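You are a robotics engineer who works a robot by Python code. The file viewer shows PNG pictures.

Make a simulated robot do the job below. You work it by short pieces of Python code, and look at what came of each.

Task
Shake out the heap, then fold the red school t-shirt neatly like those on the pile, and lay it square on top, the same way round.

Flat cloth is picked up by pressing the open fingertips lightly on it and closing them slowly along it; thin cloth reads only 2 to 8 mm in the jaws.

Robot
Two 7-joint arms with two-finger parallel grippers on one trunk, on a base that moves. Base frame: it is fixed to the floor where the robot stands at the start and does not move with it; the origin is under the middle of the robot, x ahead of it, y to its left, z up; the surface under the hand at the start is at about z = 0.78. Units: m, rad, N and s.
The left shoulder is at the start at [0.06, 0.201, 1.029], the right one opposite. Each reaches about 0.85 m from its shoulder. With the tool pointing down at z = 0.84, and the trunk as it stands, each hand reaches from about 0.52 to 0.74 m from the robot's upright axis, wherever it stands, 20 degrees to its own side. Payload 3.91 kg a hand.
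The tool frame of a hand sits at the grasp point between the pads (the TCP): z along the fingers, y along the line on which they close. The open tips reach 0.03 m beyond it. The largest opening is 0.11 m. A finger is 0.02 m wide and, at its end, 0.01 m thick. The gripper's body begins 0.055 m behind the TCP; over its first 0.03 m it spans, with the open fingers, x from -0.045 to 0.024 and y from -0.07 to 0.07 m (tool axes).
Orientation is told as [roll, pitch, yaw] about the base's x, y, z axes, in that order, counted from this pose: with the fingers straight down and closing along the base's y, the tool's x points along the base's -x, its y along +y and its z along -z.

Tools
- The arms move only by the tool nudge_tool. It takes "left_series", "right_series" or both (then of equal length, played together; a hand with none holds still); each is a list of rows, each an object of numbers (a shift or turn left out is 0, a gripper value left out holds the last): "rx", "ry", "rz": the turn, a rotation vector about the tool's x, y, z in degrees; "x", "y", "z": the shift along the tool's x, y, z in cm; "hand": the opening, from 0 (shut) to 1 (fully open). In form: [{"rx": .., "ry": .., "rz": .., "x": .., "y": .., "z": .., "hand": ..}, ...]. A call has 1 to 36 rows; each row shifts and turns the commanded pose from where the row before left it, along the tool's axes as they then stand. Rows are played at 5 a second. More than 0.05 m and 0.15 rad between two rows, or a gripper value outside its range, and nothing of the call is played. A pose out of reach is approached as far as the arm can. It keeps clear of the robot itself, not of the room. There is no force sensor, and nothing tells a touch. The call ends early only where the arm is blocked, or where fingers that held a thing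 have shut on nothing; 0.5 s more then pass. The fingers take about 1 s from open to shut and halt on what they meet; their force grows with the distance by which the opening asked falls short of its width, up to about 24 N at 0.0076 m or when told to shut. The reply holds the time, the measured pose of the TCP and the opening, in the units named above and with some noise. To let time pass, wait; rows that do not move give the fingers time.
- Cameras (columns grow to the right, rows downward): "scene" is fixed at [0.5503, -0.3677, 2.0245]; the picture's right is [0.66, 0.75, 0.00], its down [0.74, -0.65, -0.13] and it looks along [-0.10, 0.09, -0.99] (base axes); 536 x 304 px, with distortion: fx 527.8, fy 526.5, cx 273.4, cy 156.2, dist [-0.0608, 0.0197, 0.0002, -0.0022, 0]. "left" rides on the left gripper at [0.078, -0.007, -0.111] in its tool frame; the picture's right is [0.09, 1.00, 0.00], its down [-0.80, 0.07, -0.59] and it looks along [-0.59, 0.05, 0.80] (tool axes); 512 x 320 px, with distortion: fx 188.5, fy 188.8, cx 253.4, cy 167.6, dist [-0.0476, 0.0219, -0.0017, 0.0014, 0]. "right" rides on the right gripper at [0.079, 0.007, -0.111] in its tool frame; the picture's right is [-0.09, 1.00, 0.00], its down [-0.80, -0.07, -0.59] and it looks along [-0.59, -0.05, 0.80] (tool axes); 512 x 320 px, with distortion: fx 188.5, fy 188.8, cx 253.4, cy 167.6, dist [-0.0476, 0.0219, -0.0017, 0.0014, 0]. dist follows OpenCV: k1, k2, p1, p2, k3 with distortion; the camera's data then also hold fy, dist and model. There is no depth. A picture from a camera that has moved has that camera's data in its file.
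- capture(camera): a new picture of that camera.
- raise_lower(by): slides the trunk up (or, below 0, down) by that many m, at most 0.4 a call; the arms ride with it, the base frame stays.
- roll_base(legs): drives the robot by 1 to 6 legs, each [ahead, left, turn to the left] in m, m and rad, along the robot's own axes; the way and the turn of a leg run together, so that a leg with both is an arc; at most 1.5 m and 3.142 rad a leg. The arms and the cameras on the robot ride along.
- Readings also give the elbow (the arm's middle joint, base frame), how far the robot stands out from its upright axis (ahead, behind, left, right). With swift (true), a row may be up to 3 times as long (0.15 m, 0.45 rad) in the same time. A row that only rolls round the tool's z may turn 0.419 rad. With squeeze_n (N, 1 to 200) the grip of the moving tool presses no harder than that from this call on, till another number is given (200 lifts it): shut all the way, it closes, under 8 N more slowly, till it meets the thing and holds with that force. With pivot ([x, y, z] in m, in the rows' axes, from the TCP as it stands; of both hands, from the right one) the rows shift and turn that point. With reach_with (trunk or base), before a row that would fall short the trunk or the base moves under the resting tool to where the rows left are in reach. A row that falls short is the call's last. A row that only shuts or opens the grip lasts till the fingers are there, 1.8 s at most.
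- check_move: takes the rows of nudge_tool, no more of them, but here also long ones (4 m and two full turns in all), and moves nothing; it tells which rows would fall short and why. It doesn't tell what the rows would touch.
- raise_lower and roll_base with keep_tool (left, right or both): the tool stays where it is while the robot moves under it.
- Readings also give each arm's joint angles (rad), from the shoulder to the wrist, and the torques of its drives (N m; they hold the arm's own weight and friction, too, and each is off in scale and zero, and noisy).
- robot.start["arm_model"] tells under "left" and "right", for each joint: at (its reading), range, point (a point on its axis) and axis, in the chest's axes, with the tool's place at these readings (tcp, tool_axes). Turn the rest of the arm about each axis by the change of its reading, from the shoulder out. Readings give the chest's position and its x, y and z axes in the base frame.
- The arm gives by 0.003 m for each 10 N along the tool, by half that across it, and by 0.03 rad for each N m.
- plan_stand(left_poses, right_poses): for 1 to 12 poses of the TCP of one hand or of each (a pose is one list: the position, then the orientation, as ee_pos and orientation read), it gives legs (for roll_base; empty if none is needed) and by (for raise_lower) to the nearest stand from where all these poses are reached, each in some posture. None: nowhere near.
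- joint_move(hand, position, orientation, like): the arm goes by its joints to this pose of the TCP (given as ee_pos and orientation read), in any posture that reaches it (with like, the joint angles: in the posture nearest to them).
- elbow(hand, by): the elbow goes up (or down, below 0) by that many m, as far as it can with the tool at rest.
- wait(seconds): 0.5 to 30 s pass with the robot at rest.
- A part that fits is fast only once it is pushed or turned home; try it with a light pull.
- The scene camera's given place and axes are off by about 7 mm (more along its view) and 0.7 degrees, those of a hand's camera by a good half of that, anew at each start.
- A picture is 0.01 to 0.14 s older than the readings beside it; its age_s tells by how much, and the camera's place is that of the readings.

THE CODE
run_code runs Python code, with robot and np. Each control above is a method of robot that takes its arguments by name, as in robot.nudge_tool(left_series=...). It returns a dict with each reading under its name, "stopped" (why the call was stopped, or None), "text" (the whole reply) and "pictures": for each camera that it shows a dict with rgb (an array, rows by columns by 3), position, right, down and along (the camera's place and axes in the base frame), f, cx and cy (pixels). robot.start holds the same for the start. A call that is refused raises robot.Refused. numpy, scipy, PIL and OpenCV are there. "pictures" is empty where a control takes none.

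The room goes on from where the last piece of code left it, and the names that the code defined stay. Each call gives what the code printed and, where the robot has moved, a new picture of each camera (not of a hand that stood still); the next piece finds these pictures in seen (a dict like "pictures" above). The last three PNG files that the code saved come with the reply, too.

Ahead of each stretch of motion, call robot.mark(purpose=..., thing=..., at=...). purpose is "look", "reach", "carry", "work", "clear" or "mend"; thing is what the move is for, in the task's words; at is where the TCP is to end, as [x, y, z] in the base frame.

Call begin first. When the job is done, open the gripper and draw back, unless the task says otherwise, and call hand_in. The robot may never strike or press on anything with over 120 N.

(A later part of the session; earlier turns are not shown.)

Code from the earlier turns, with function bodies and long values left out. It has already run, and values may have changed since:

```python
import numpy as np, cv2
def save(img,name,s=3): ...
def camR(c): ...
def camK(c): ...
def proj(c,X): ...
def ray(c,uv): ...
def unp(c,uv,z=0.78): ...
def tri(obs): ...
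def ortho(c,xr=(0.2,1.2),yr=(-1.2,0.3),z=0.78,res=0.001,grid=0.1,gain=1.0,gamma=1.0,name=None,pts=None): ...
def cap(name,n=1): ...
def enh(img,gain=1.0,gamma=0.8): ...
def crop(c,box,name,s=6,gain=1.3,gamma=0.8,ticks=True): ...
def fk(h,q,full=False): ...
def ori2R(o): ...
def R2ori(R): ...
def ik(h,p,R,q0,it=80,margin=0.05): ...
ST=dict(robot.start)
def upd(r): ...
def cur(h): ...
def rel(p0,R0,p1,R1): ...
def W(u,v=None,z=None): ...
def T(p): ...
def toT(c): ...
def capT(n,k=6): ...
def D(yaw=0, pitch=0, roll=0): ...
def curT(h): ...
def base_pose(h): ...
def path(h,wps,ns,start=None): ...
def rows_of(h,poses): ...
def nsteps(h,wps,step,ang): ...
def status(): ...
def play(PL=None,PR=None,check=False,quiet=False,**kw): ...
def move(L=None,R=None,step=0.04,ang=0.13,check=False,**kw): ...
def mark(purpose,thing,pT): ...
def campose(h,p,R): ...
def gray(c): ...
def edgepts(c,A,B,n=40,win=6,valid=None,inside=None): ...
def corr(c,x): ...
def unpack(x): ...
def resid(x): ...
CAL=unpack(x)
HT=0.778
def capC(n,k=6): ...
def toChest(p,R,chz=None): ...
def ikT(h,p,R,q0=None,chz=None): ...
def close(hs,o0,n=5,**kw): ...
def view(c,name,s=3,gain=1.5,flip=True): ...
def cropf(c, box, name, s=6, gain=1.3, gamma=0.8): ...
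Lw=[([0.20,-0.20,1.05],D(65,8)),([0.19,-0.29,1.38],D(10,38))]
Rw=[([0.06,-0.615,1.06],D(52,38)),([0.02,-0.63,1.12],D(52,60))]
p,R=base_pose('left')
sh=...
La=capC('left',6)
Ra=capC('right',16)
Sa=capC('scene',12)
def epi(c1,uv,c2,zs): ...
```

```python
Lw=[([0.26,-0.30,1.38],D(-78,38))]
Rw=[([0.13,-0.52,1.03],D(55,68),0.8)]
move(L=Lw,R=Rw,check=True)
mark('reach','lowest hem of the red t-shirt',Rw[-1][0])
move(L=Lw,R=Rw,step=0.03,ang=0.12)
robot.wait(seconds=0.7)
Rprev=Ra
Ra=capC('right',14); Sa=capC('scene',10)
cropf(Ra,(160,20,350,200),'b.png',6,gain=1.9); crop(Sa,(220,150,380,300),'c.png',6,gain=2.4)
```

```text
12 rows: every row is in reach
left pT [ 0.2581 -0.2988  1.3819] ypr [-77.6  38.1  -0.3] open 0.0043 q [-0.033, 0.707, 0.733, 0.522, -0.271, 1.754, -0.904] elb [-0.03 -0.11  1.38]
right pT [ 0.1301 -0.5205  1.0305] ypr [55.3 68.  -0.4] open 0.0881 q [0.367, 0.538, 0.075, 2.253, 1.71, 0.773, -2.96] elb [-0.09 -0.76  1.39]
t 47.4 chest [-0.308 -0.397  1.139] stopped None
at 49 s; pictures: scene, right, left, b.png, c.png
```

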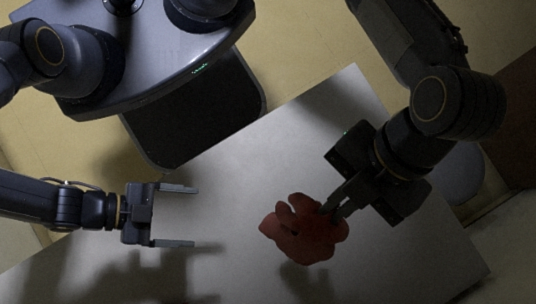

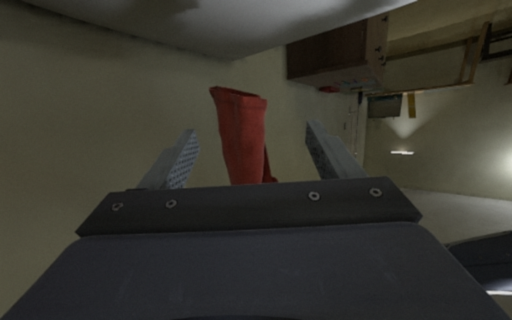

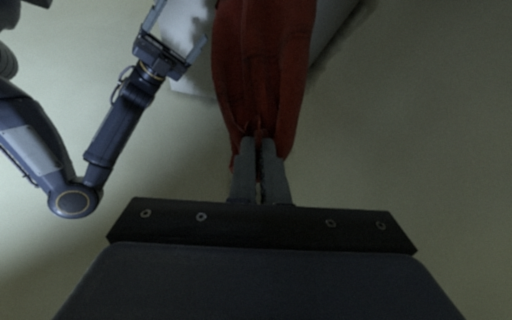

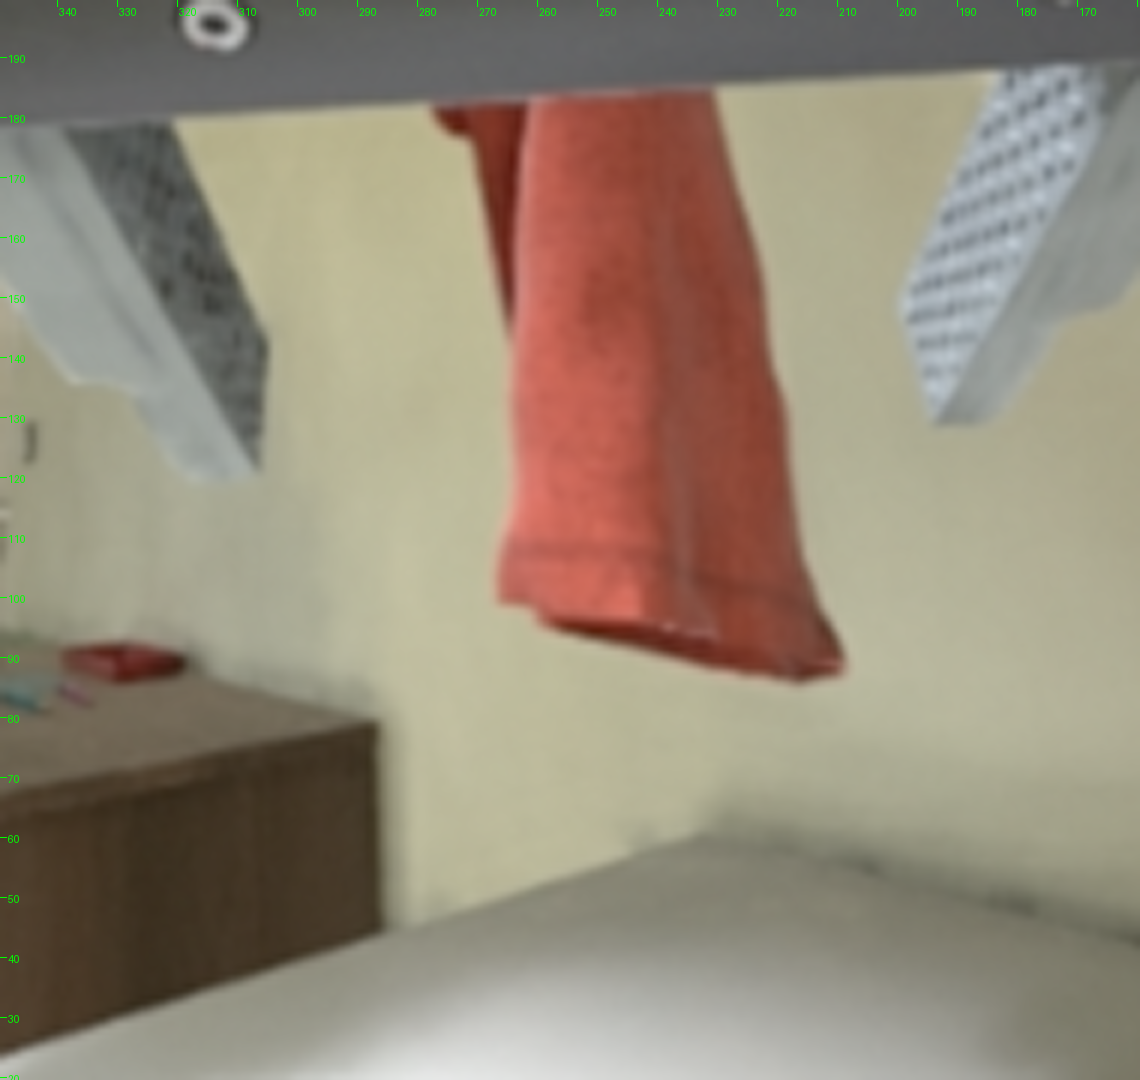

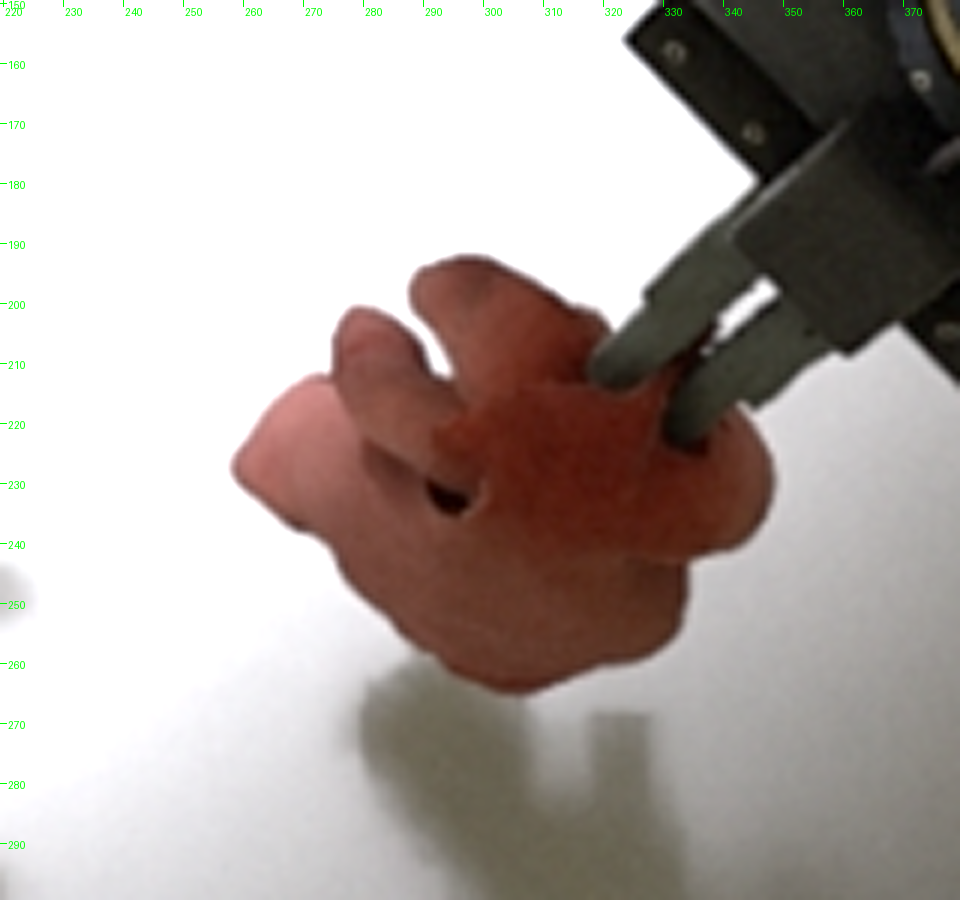

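```python
for uv in ([258,227],[273,211.5],[270,238],[290,258]):
    epi(Sa,uv,Ra,[0.96,0.975,0.99]); print()
cropf(Ra,(200,75,280,135),'a.png',14,gain=2.2)
```

```text
[ 0.2245 -0.4073  0.96  ] [241.8781  84.3277]
[ 0.2247 -0.407   0.975 ] [242.8304  96.0691]
[ 0.2249 -0.4068  0.99  ] [243.7603 107.4942]

[ 0.214  -0.3655  0.96  ] [265.4762  85.7497]
[ 0.2144 -0.3658  0.975 ] [265.7407  96.4096]
[ 0.2147 -0.3662  0.99  ] [265.9985 106.8335]

[ 0.2557 -0.3985  0.96  ] [229.748   88.5004]
[ 0.2555 -0.3983  0.975 ] [230.9265  99.0904]
[ 0.2553 -0.3982  0.99  ] [232.0836 109.4455]

[ 0.3103 -0.3856  0.96  ] [212.0453  94.1756]
[ 0.3093 -0.3856  0.975 ] [213.4671 103.2629]
[ 0.3083 -0.3856  0.99  ] [214.872  112.2062]
at 49 s; pictures: a.png
```

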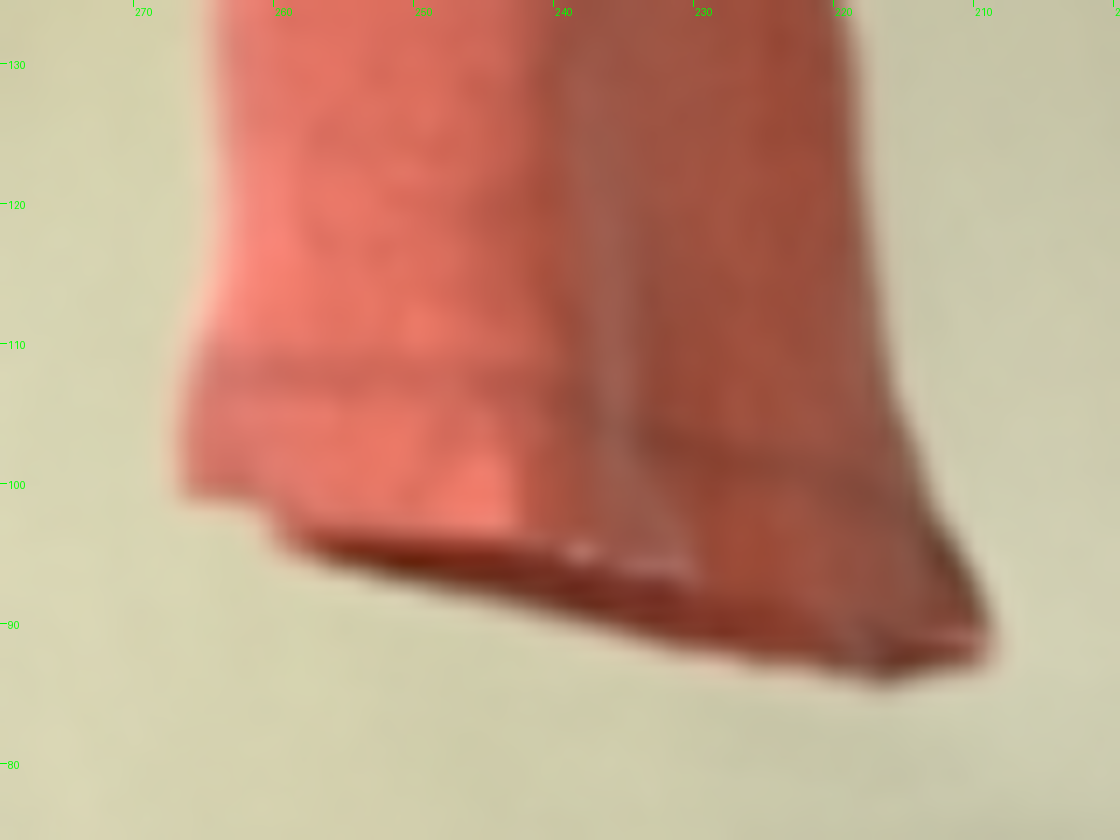

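```python
def shut(hs,o0,o1=0.0,n=4,wait=3,**kw):
    # closes over n rows; the rows carry a tiny shift so that they keep their pace
    P_={}
    for h in hs:
        p,R=base_pose(h); a=o0[h] if isinstance(o0,dict) else o0
        P_[h]=[(p+[0,0,0.0001*(i%2==0)],R,a+(o1-a)*min(1,(i+1)/n)) for i in range(n+wait)]
    return play(P_.get('left'),P_.get('right'),**kw)
g=np.array([0.235,-0.392,1.001])
Rw=[([0.19,-0.455,1.015],D(55,60),1.0),(g,D(55,57),1.0,0.025)]
move(R=Rw,check=True)
mark('reach','lowest hem of the red t-shirt',g)
move(R=Rw)
Ra=capC('right',4); cropf(Ra,(140,40,370,200),'a.png',5,gain=1.9)
```

```text
7 rows: every row is in reach
left pT [ 0.2582 -0.2983  1.3822] ypr [-77.6  38.1  -0.2] open 0.0043 q [-0.033, 0.705, 0.733, 0.522, -0.271, 1.754, -0.902] elb [-0.03 -0.11  1.38]
right pT [ 0.2352 -0.3922  1.002 ] ypr [55.  57.2  0.1] open 0.1099 q [-0.054, 0.813, 0.103, 1.857, 1.927, 0.374, -2.801] elb [-0.   -0.66  1.36]
t 50.7 chest [-0.307 -0.397  1.138] stopped None
at 51 s; pictures: scene, right, a.png
```

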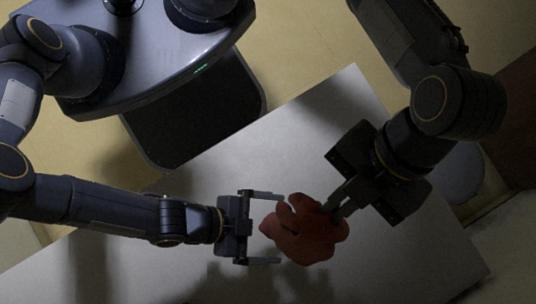

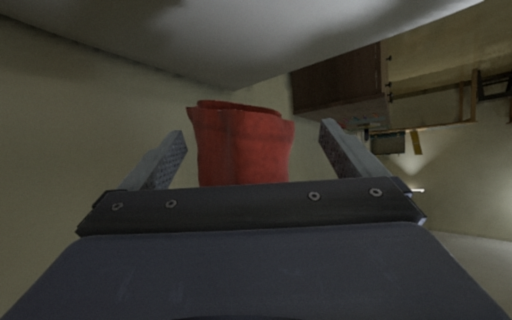

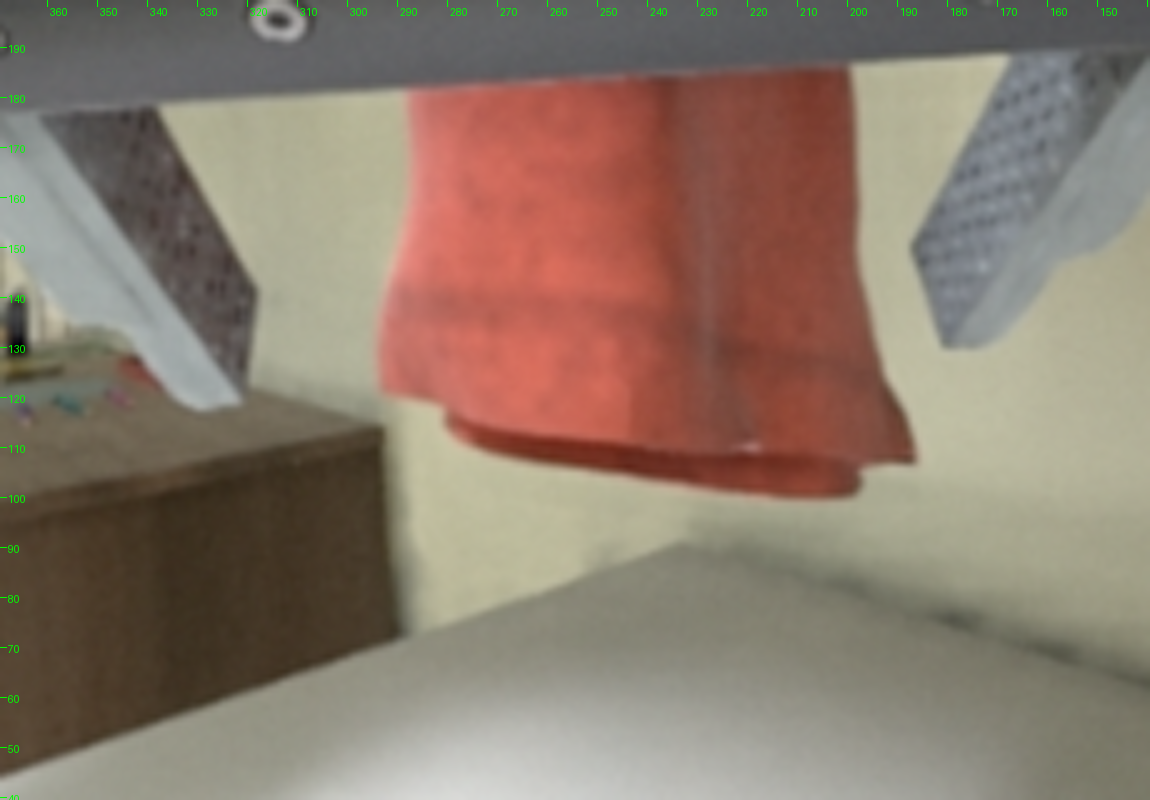

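```python
print(tri([(Ra,[293.5,121]),(Ra0:=corr(toT(cap('right',1)),CAL['right']),[293.5,121])]) if False else '')
shut(['right'],1.0,n=5,wait=3)
Ra=capC('right',6); cropf(Ra,(140,40,370,200),'a.png',5,gain=1.9)
```

```text
left pT [ 0.2582 -0.2983  1.382 ] ypr [-77.6  38.1  -0.3] open 0.0043 q [-0.033, 0.705, 0.733, 0.522, -0.271, 1.754, -0.902] elb [-0.03 -0.11  1.38]
right pT [ 0.2353 -0.3922  1.0023] ypr [55.  57.1  0.2] open 0.0043 q [-0.056, 0.813, 0.101, 1.857, 1.918, 0.37, -2.791] elb [-0.   -0.66  1.36]
t 60.3 chest [-0.307 -0.397  1.138] stopped None
at 61 s; pictures: scene, right, a.png
```

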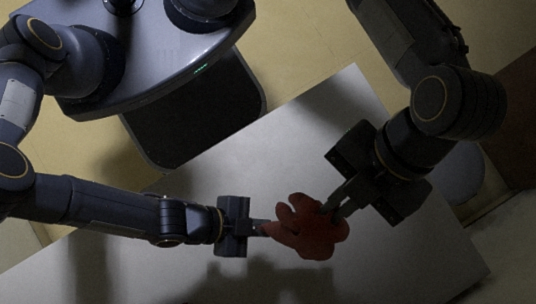

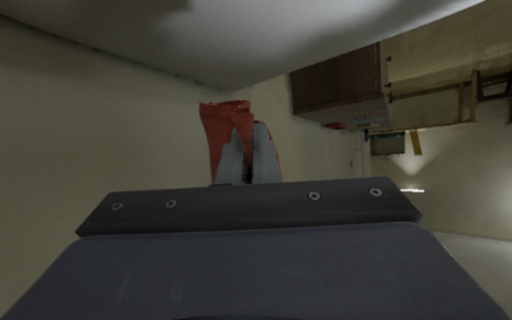

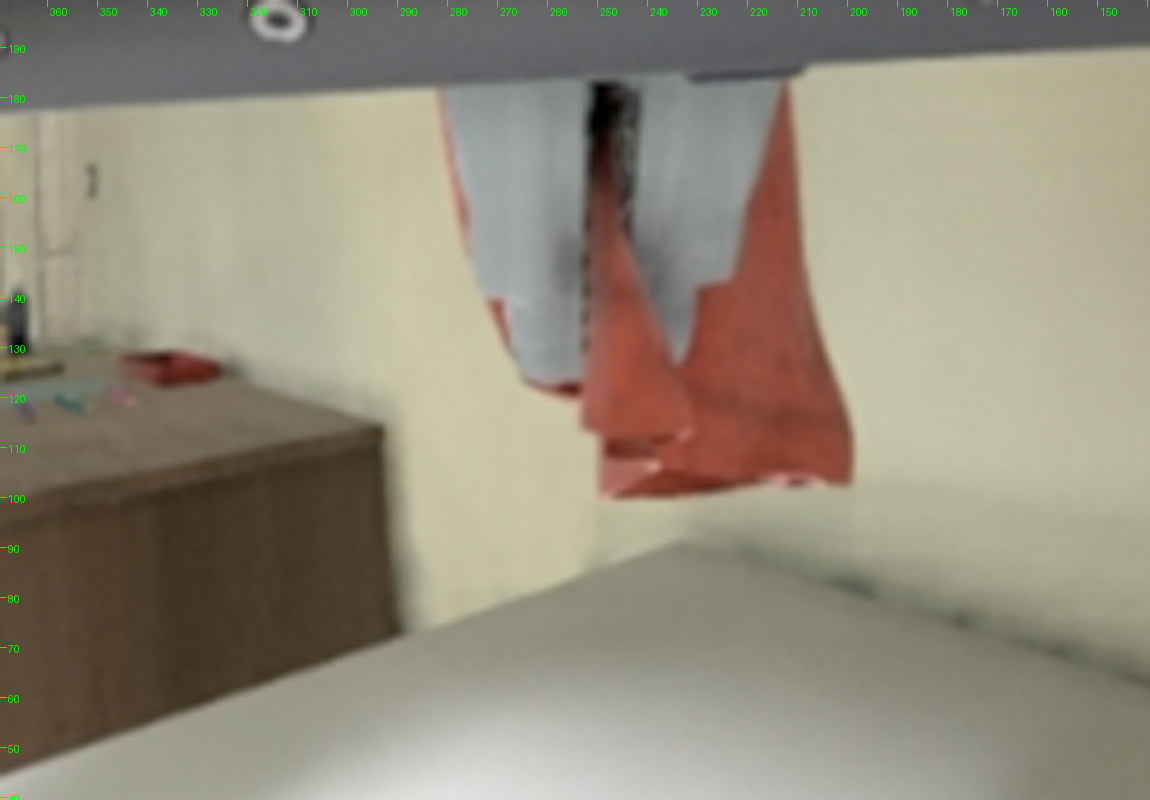

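```python
Lw=[([0.24,-0.22,1.33],D(-68,36)),([0.20,-0.19,1.24],D(-55,32))]
Rw=[([0.22,-0.48,1.11],D(55,45)),([0.20,-0.56,1.24],D(55,32))]
move(L=Lw,R=Rw,check=True)
mark('work','spread the red t-shirt between the hands',Rw[-1][0])
move(L=Lw,R=Rw,step=0.03)
La=capC('left',8);Ra=capC('right',8); Sa=capC('scene',8)
view(La,'a.png',2.6,gain=2.0);view(Ra,'b.png',2.6,gain=2.0); view(Sa,'c.png',3,gain=1.9,flip=False)
```

```text
8 rows: every row is in reach
left pT [ 0.1981 -0.1896  1.2416] ypr [-55.2  32.2  -0.2] open 0.0043 q [0.555, 0.278, 0.731, 1.468, -0.11, 1.141, -0.864] elb [-0.17 -0.04  1.43]
right pT [ 0.1981 -0.5606  1.2404] ypr [55.3 32.4 -0.4] open 0.0043 q [-0.532, 0.257, -0.52, 1.511, 0.262, 1.091, -1.058] elb [-0.18 -0.67  1.46]
t 63.9 chest [-0.308 -0.397  1.139] stopped None
at 65 s; pictures: scene, right, left, a.png, b.png, c.png
```

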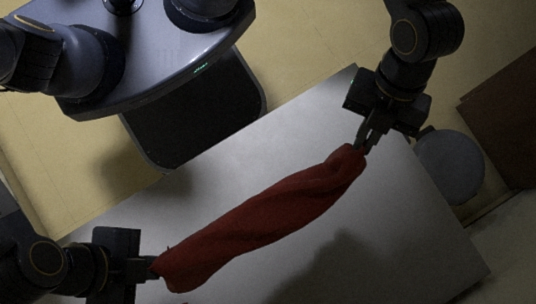

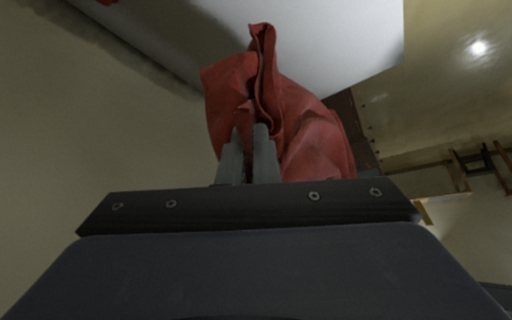

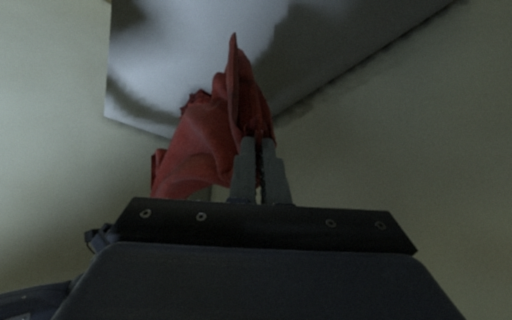

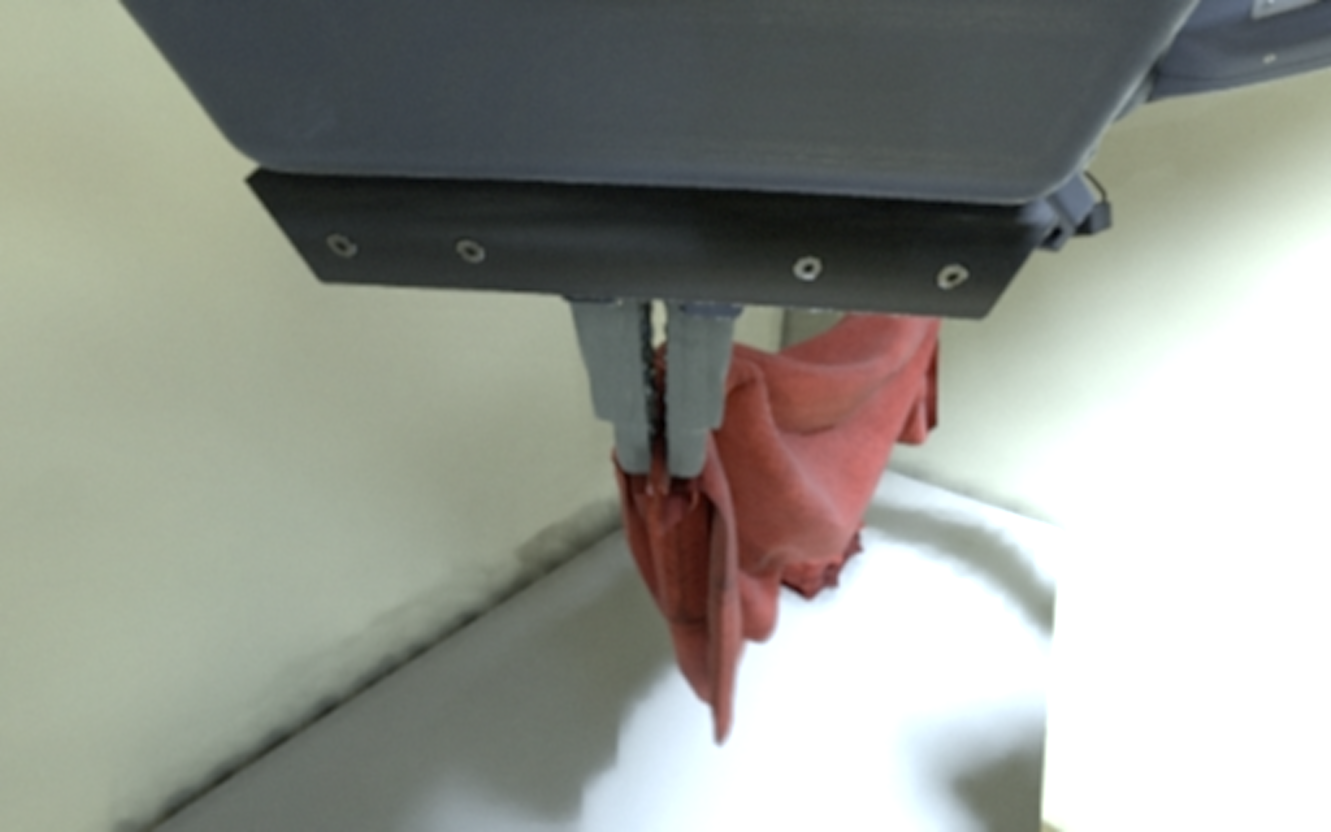

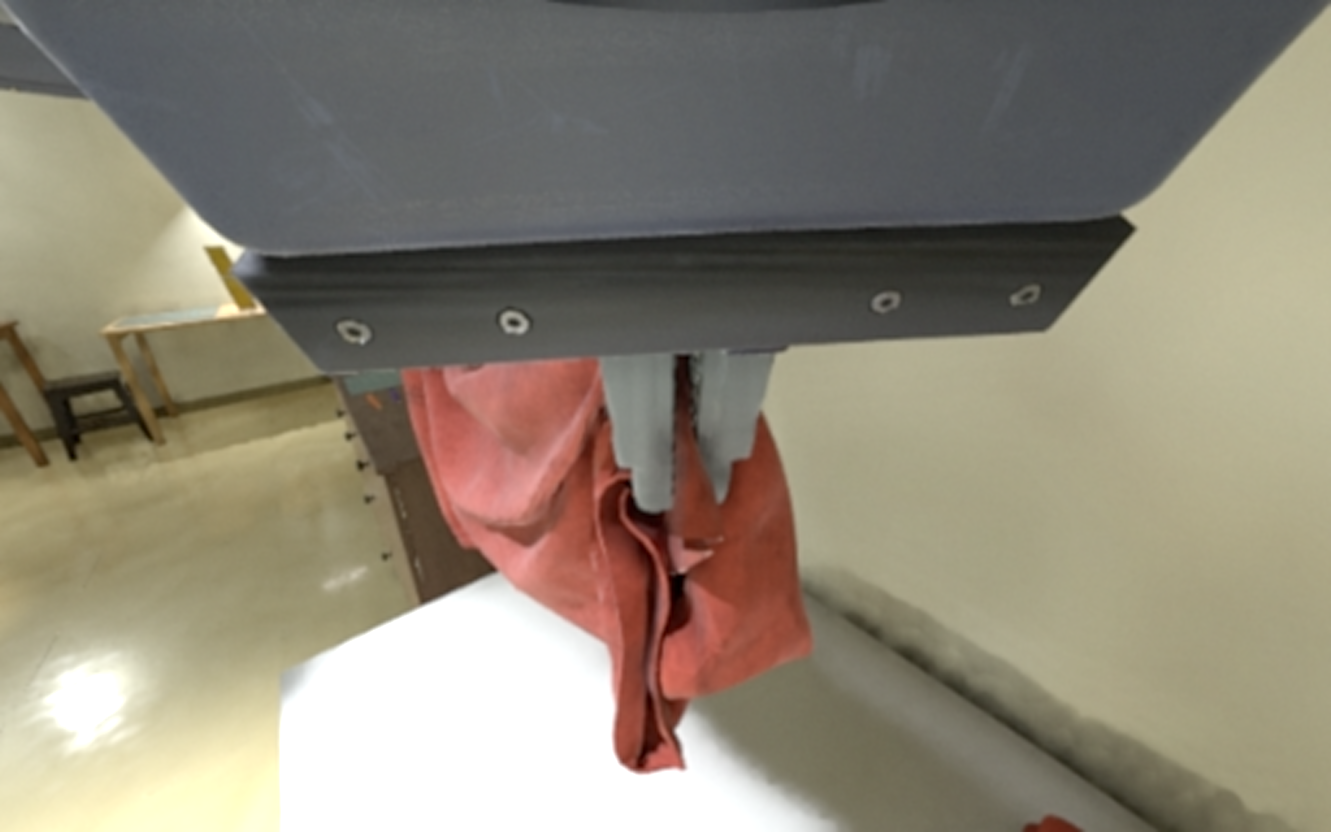

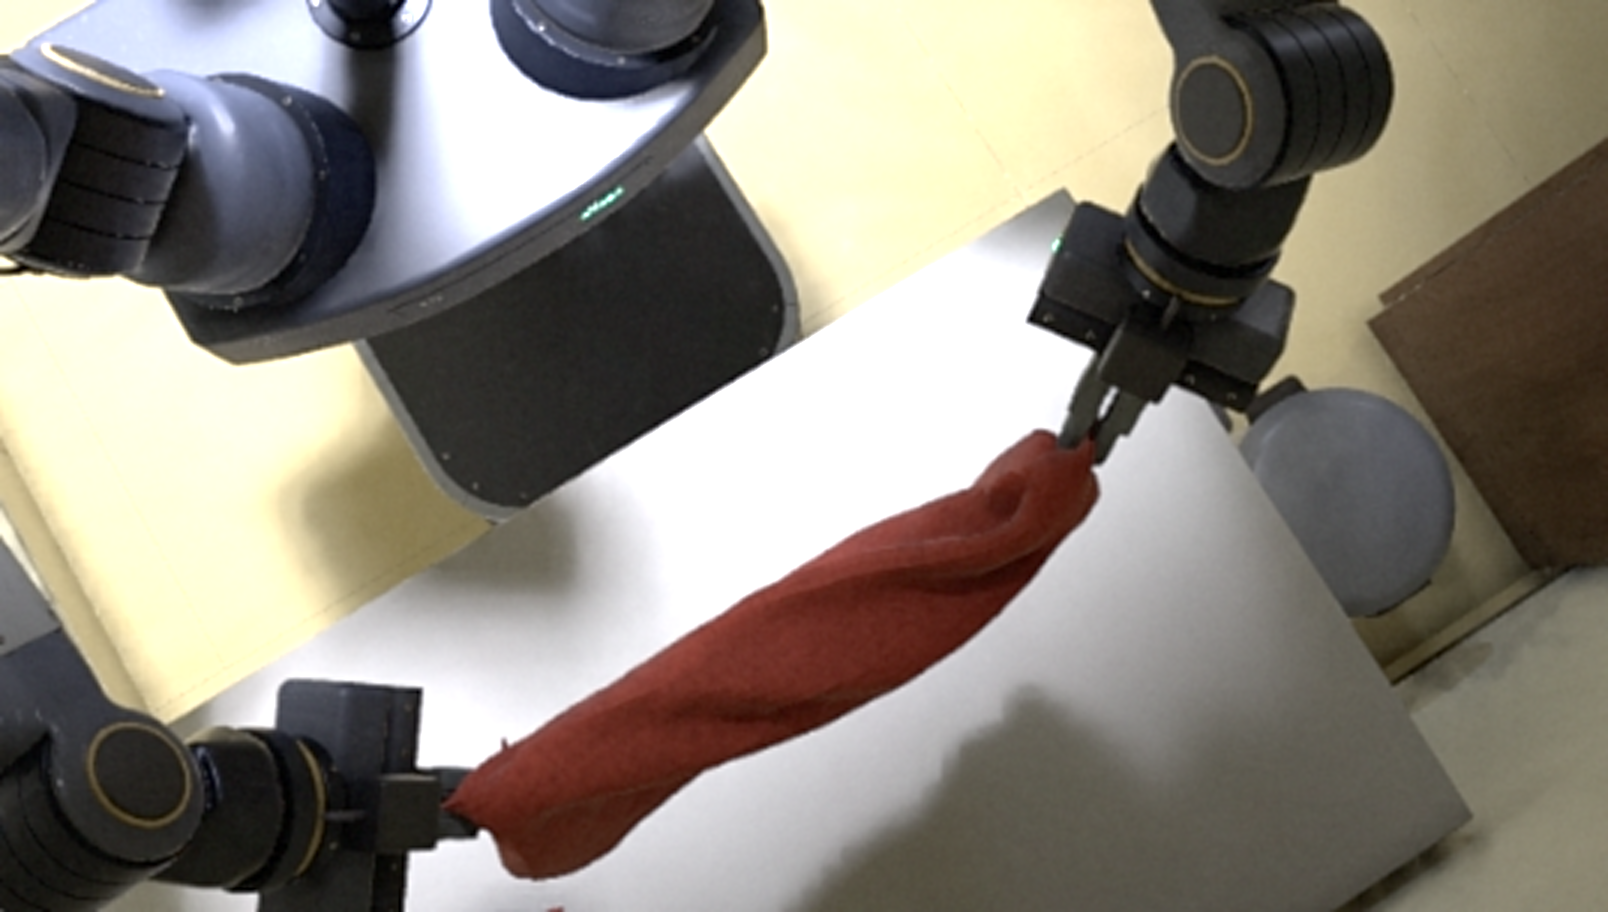

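```python
Lw=[([0.19,-0.26,1.16],D(-55,42),0.0)]
Rw=[([0.24,-0.48,1.40],D(50,48))]
move(L=Lw,R=Rw,check=True)
mark('work','hang the red t-shirt from its hem',Rw[-1][0])
move(L=Lw,R=Rw,step=0.035)
Lw=[([0.185,-0.255,1.155],D(-55,45),0.6),([0.04,-0.15,1.15],D(-58,62),0.9)]
Rw=[([0.245,-0.48,1.41],D(48,50)),([0.26,-0.48,1.43],D(45,55))]
move(L=Lw,R=Rw,check=True)
PL=path('left',Lw,[3,6]);PR=path('right',Rw,[3,6])
play(PL,PR)
robot.wait(seconds=1.0)
La=capC('left',12);Ra=capC('right',8); Sa=capC('scene',8)
cropf(La,(170,0,350,205),'a.png',6,gain=2.0);cropf(Ra,(140,0,380,195),'b.png',5,gain=2.0); view(Sa,'c.png',3,gain=1.9,flip=False)
```

```text
5 rows: every row is in reach
left pT [ 0.1879 -0.2593  1.1615] ypr [-55.2  42.2  -0. ] open 0.0043 q [0.592, 0.319, 0.773, 1.815, 0.003, 0.66, -0.935] elb [-0.16 -0.03  1.42]
right pT [ 0.237  -0.4802  1.4008] ypr [50.4 48.2 -0.1] open 0.0043 q [-0.66, 0.332, -0.483, 1.094, 0.365, 1.178, -0.768] elb [-0.16 -0.64  1.46]
t 66.7 chest [-0.308 -0.397  1.139] stopped None
6 rows: every row is in reach
left pT [ 0.0387 -0.1502  1.1516] ypr [-57.7  62.4   0. ] open 0.0993 q [1.765, -0.124, 1.03, 2.201, 0.986, 1.253, -2.309] elb [-0.24 -0.12  1.47]
right pT [ 0.2569 -0.481   1.4311] ypr [45.5 55.4 -0.4] open 0.0043 q [-0.654, 0.335, -0.48, 1.056, 0.398, 1.07, -0.719] elb [-0.16 -0.64  1.46]
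t 69.1 chest [-0.309 -0.397  1.139] stopped None
at 72 s; pictures: scene, right, left, a.png, b.png, c.png
```

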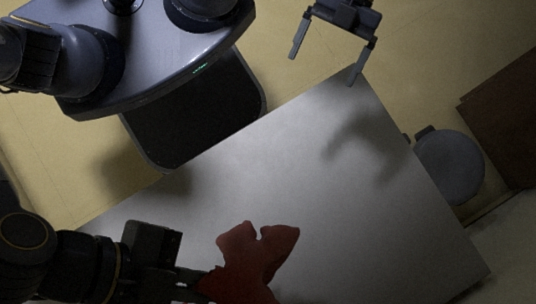

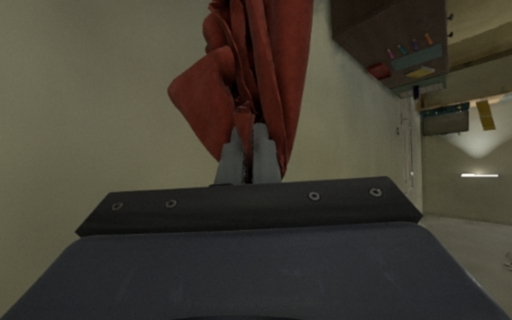

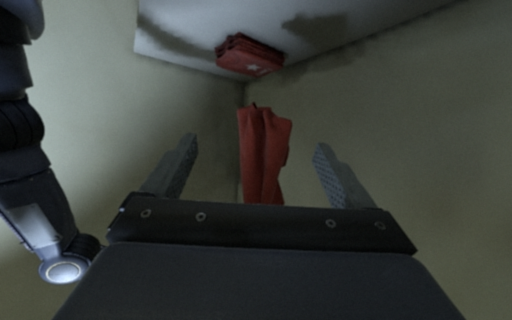

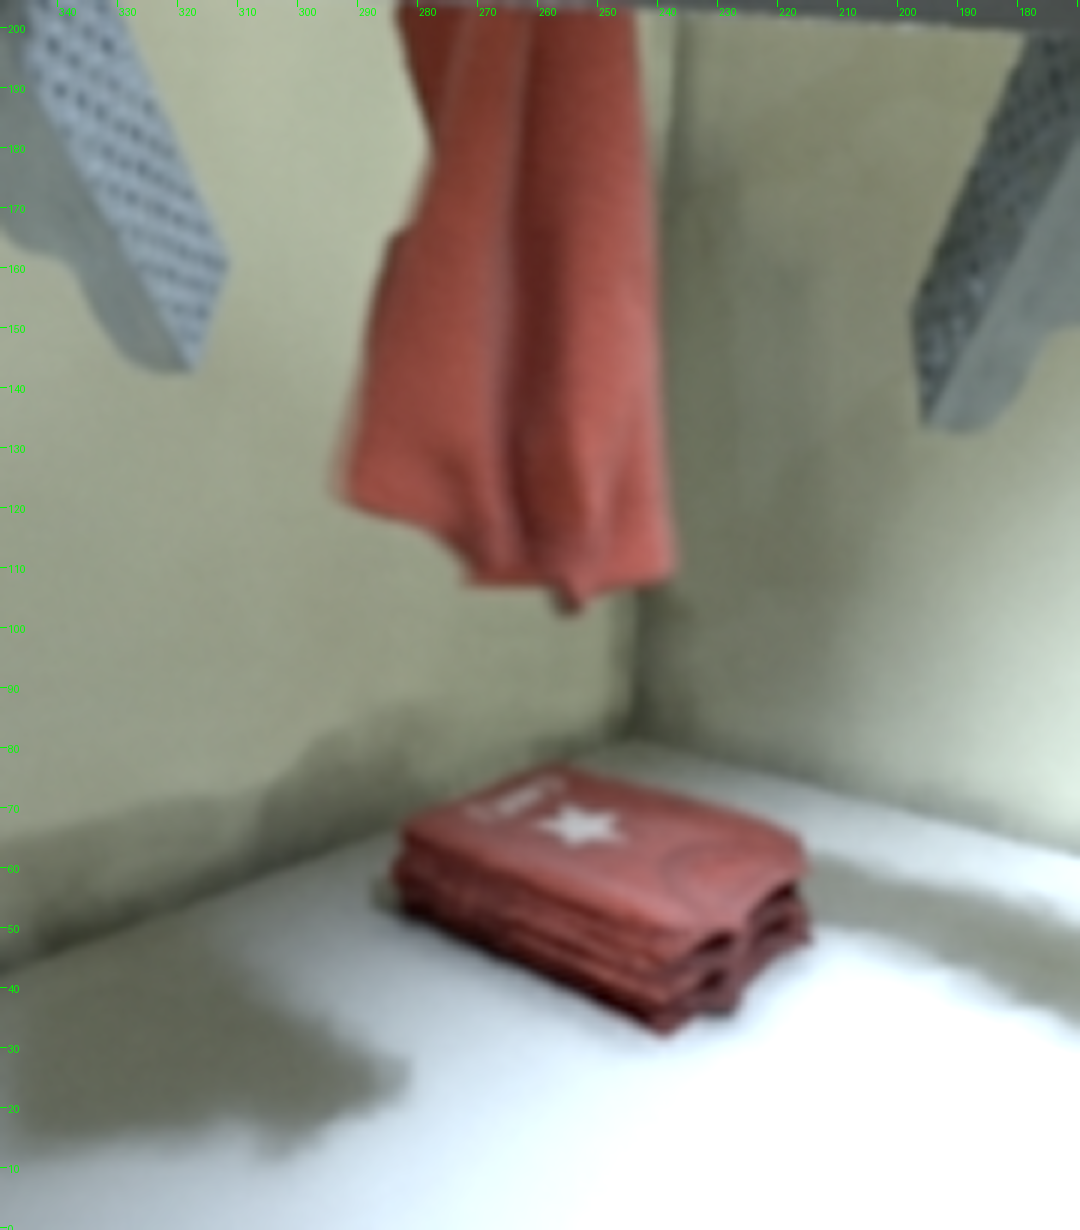

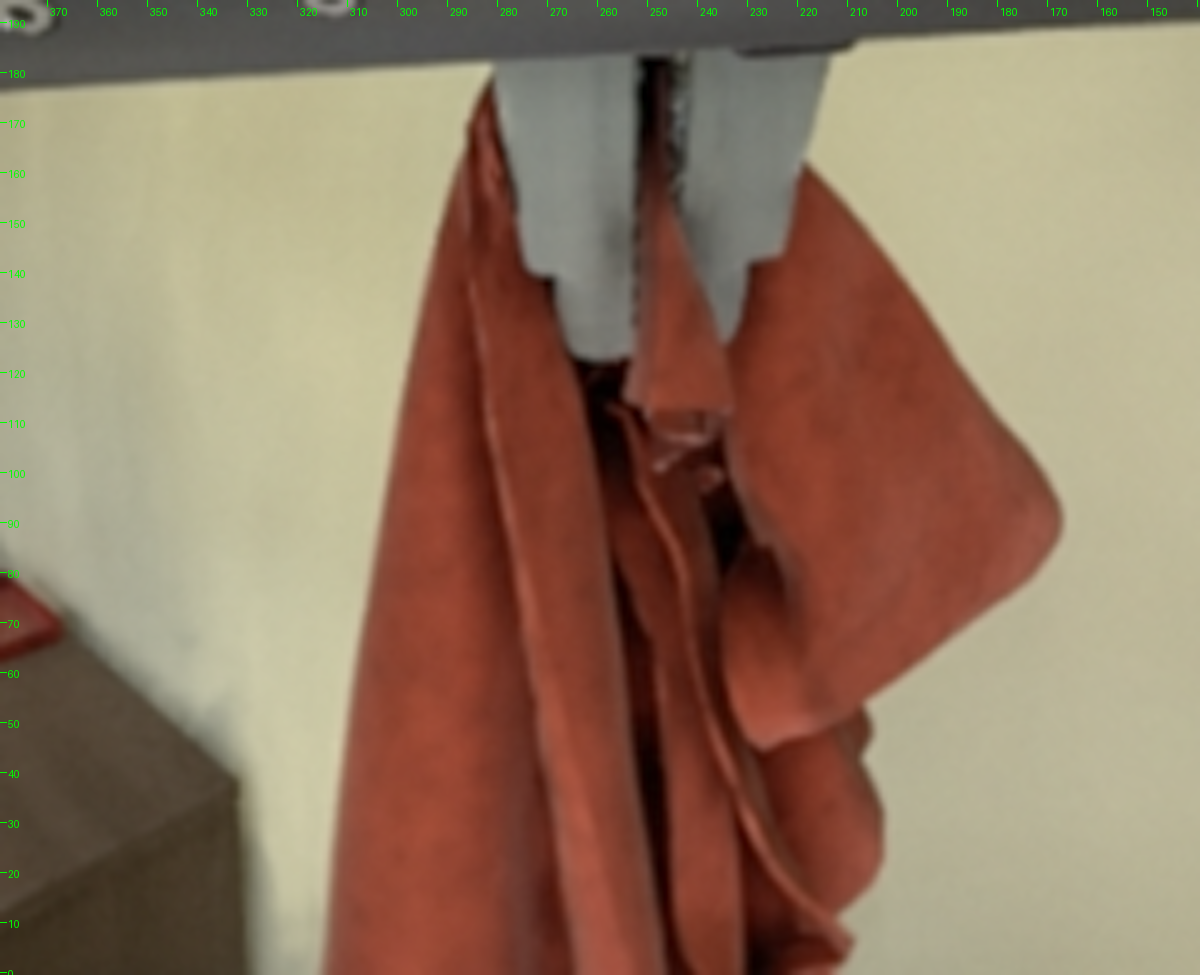

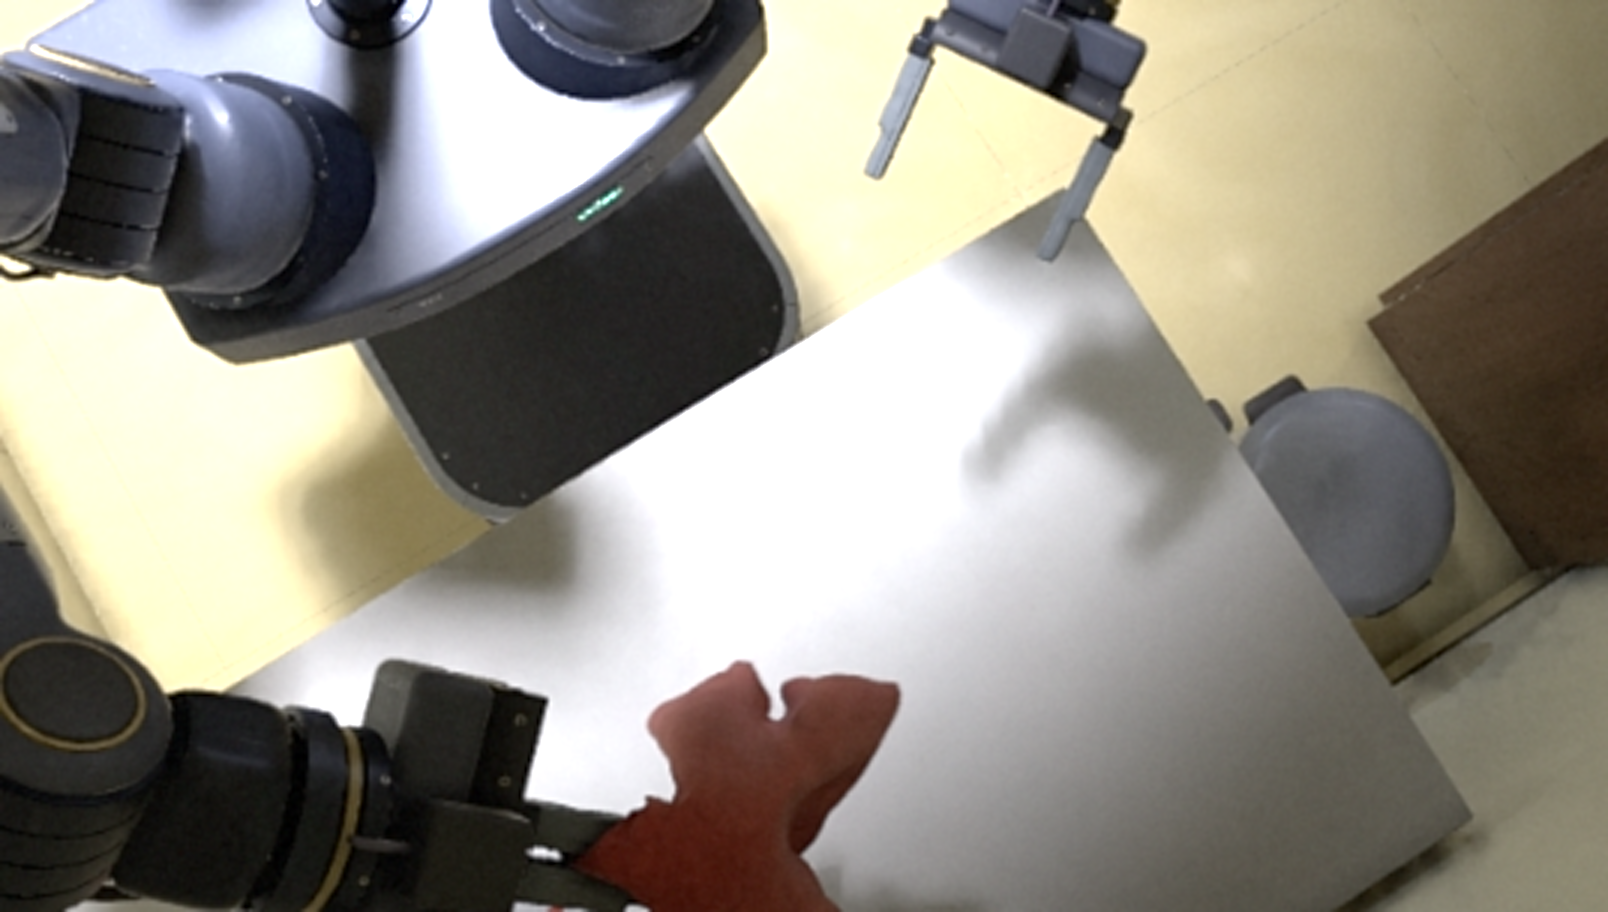

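```python
Lw=[([0.03,-0.15,1.20],D(-56,74),0.9)]
Rw=[([0.25,-0.48,1.41],D(-25,52))]
move(L=Lw,R=Rw,check=True)
mark('look','corners of the red t-shirt',Lw[-1][0])
move(L=Lw,R=Rw,step=0.03,ang=0.11)
robot.wait(seconds=0.6)
Lprev,Sprev=La,Sa
La=capC('left',16);Ra=capC('right',8); Sa=capC('scene',8)
cropf(La,(190,10,340,205),'a.png',7,gain=2.3);cropf(Ra,(140,0,380,195),'b.png',5,gain=2.0); view(Sa,'c.png',3,gain=1.9,flip=False)
```

```text
10 rows: every row is in reach
left pT [ 0.0282 -0.1503  1.2015] ypr [-55.8  74.1  -0.6] open 0.0993 q [1.721, -0.213, 0.859, 2.21, 1.133, 1.527, -2.354] elb [-0.24 -0.15  1.47]
right pT [ 0.248  -0.4811  1.4109] ypr [-25.   52.3   0.1] open 0.0043 q [-1.283, 0.67, -1.129, 1.066, -0.349, 1.14, 0.784] elb [-0.19 -0.5   1.46]
t 75.8 chest [-0.309 -0.396  1.139] stopped None
at 77 s; pictures: scene, right, left, a.png, b.png, c.png
```

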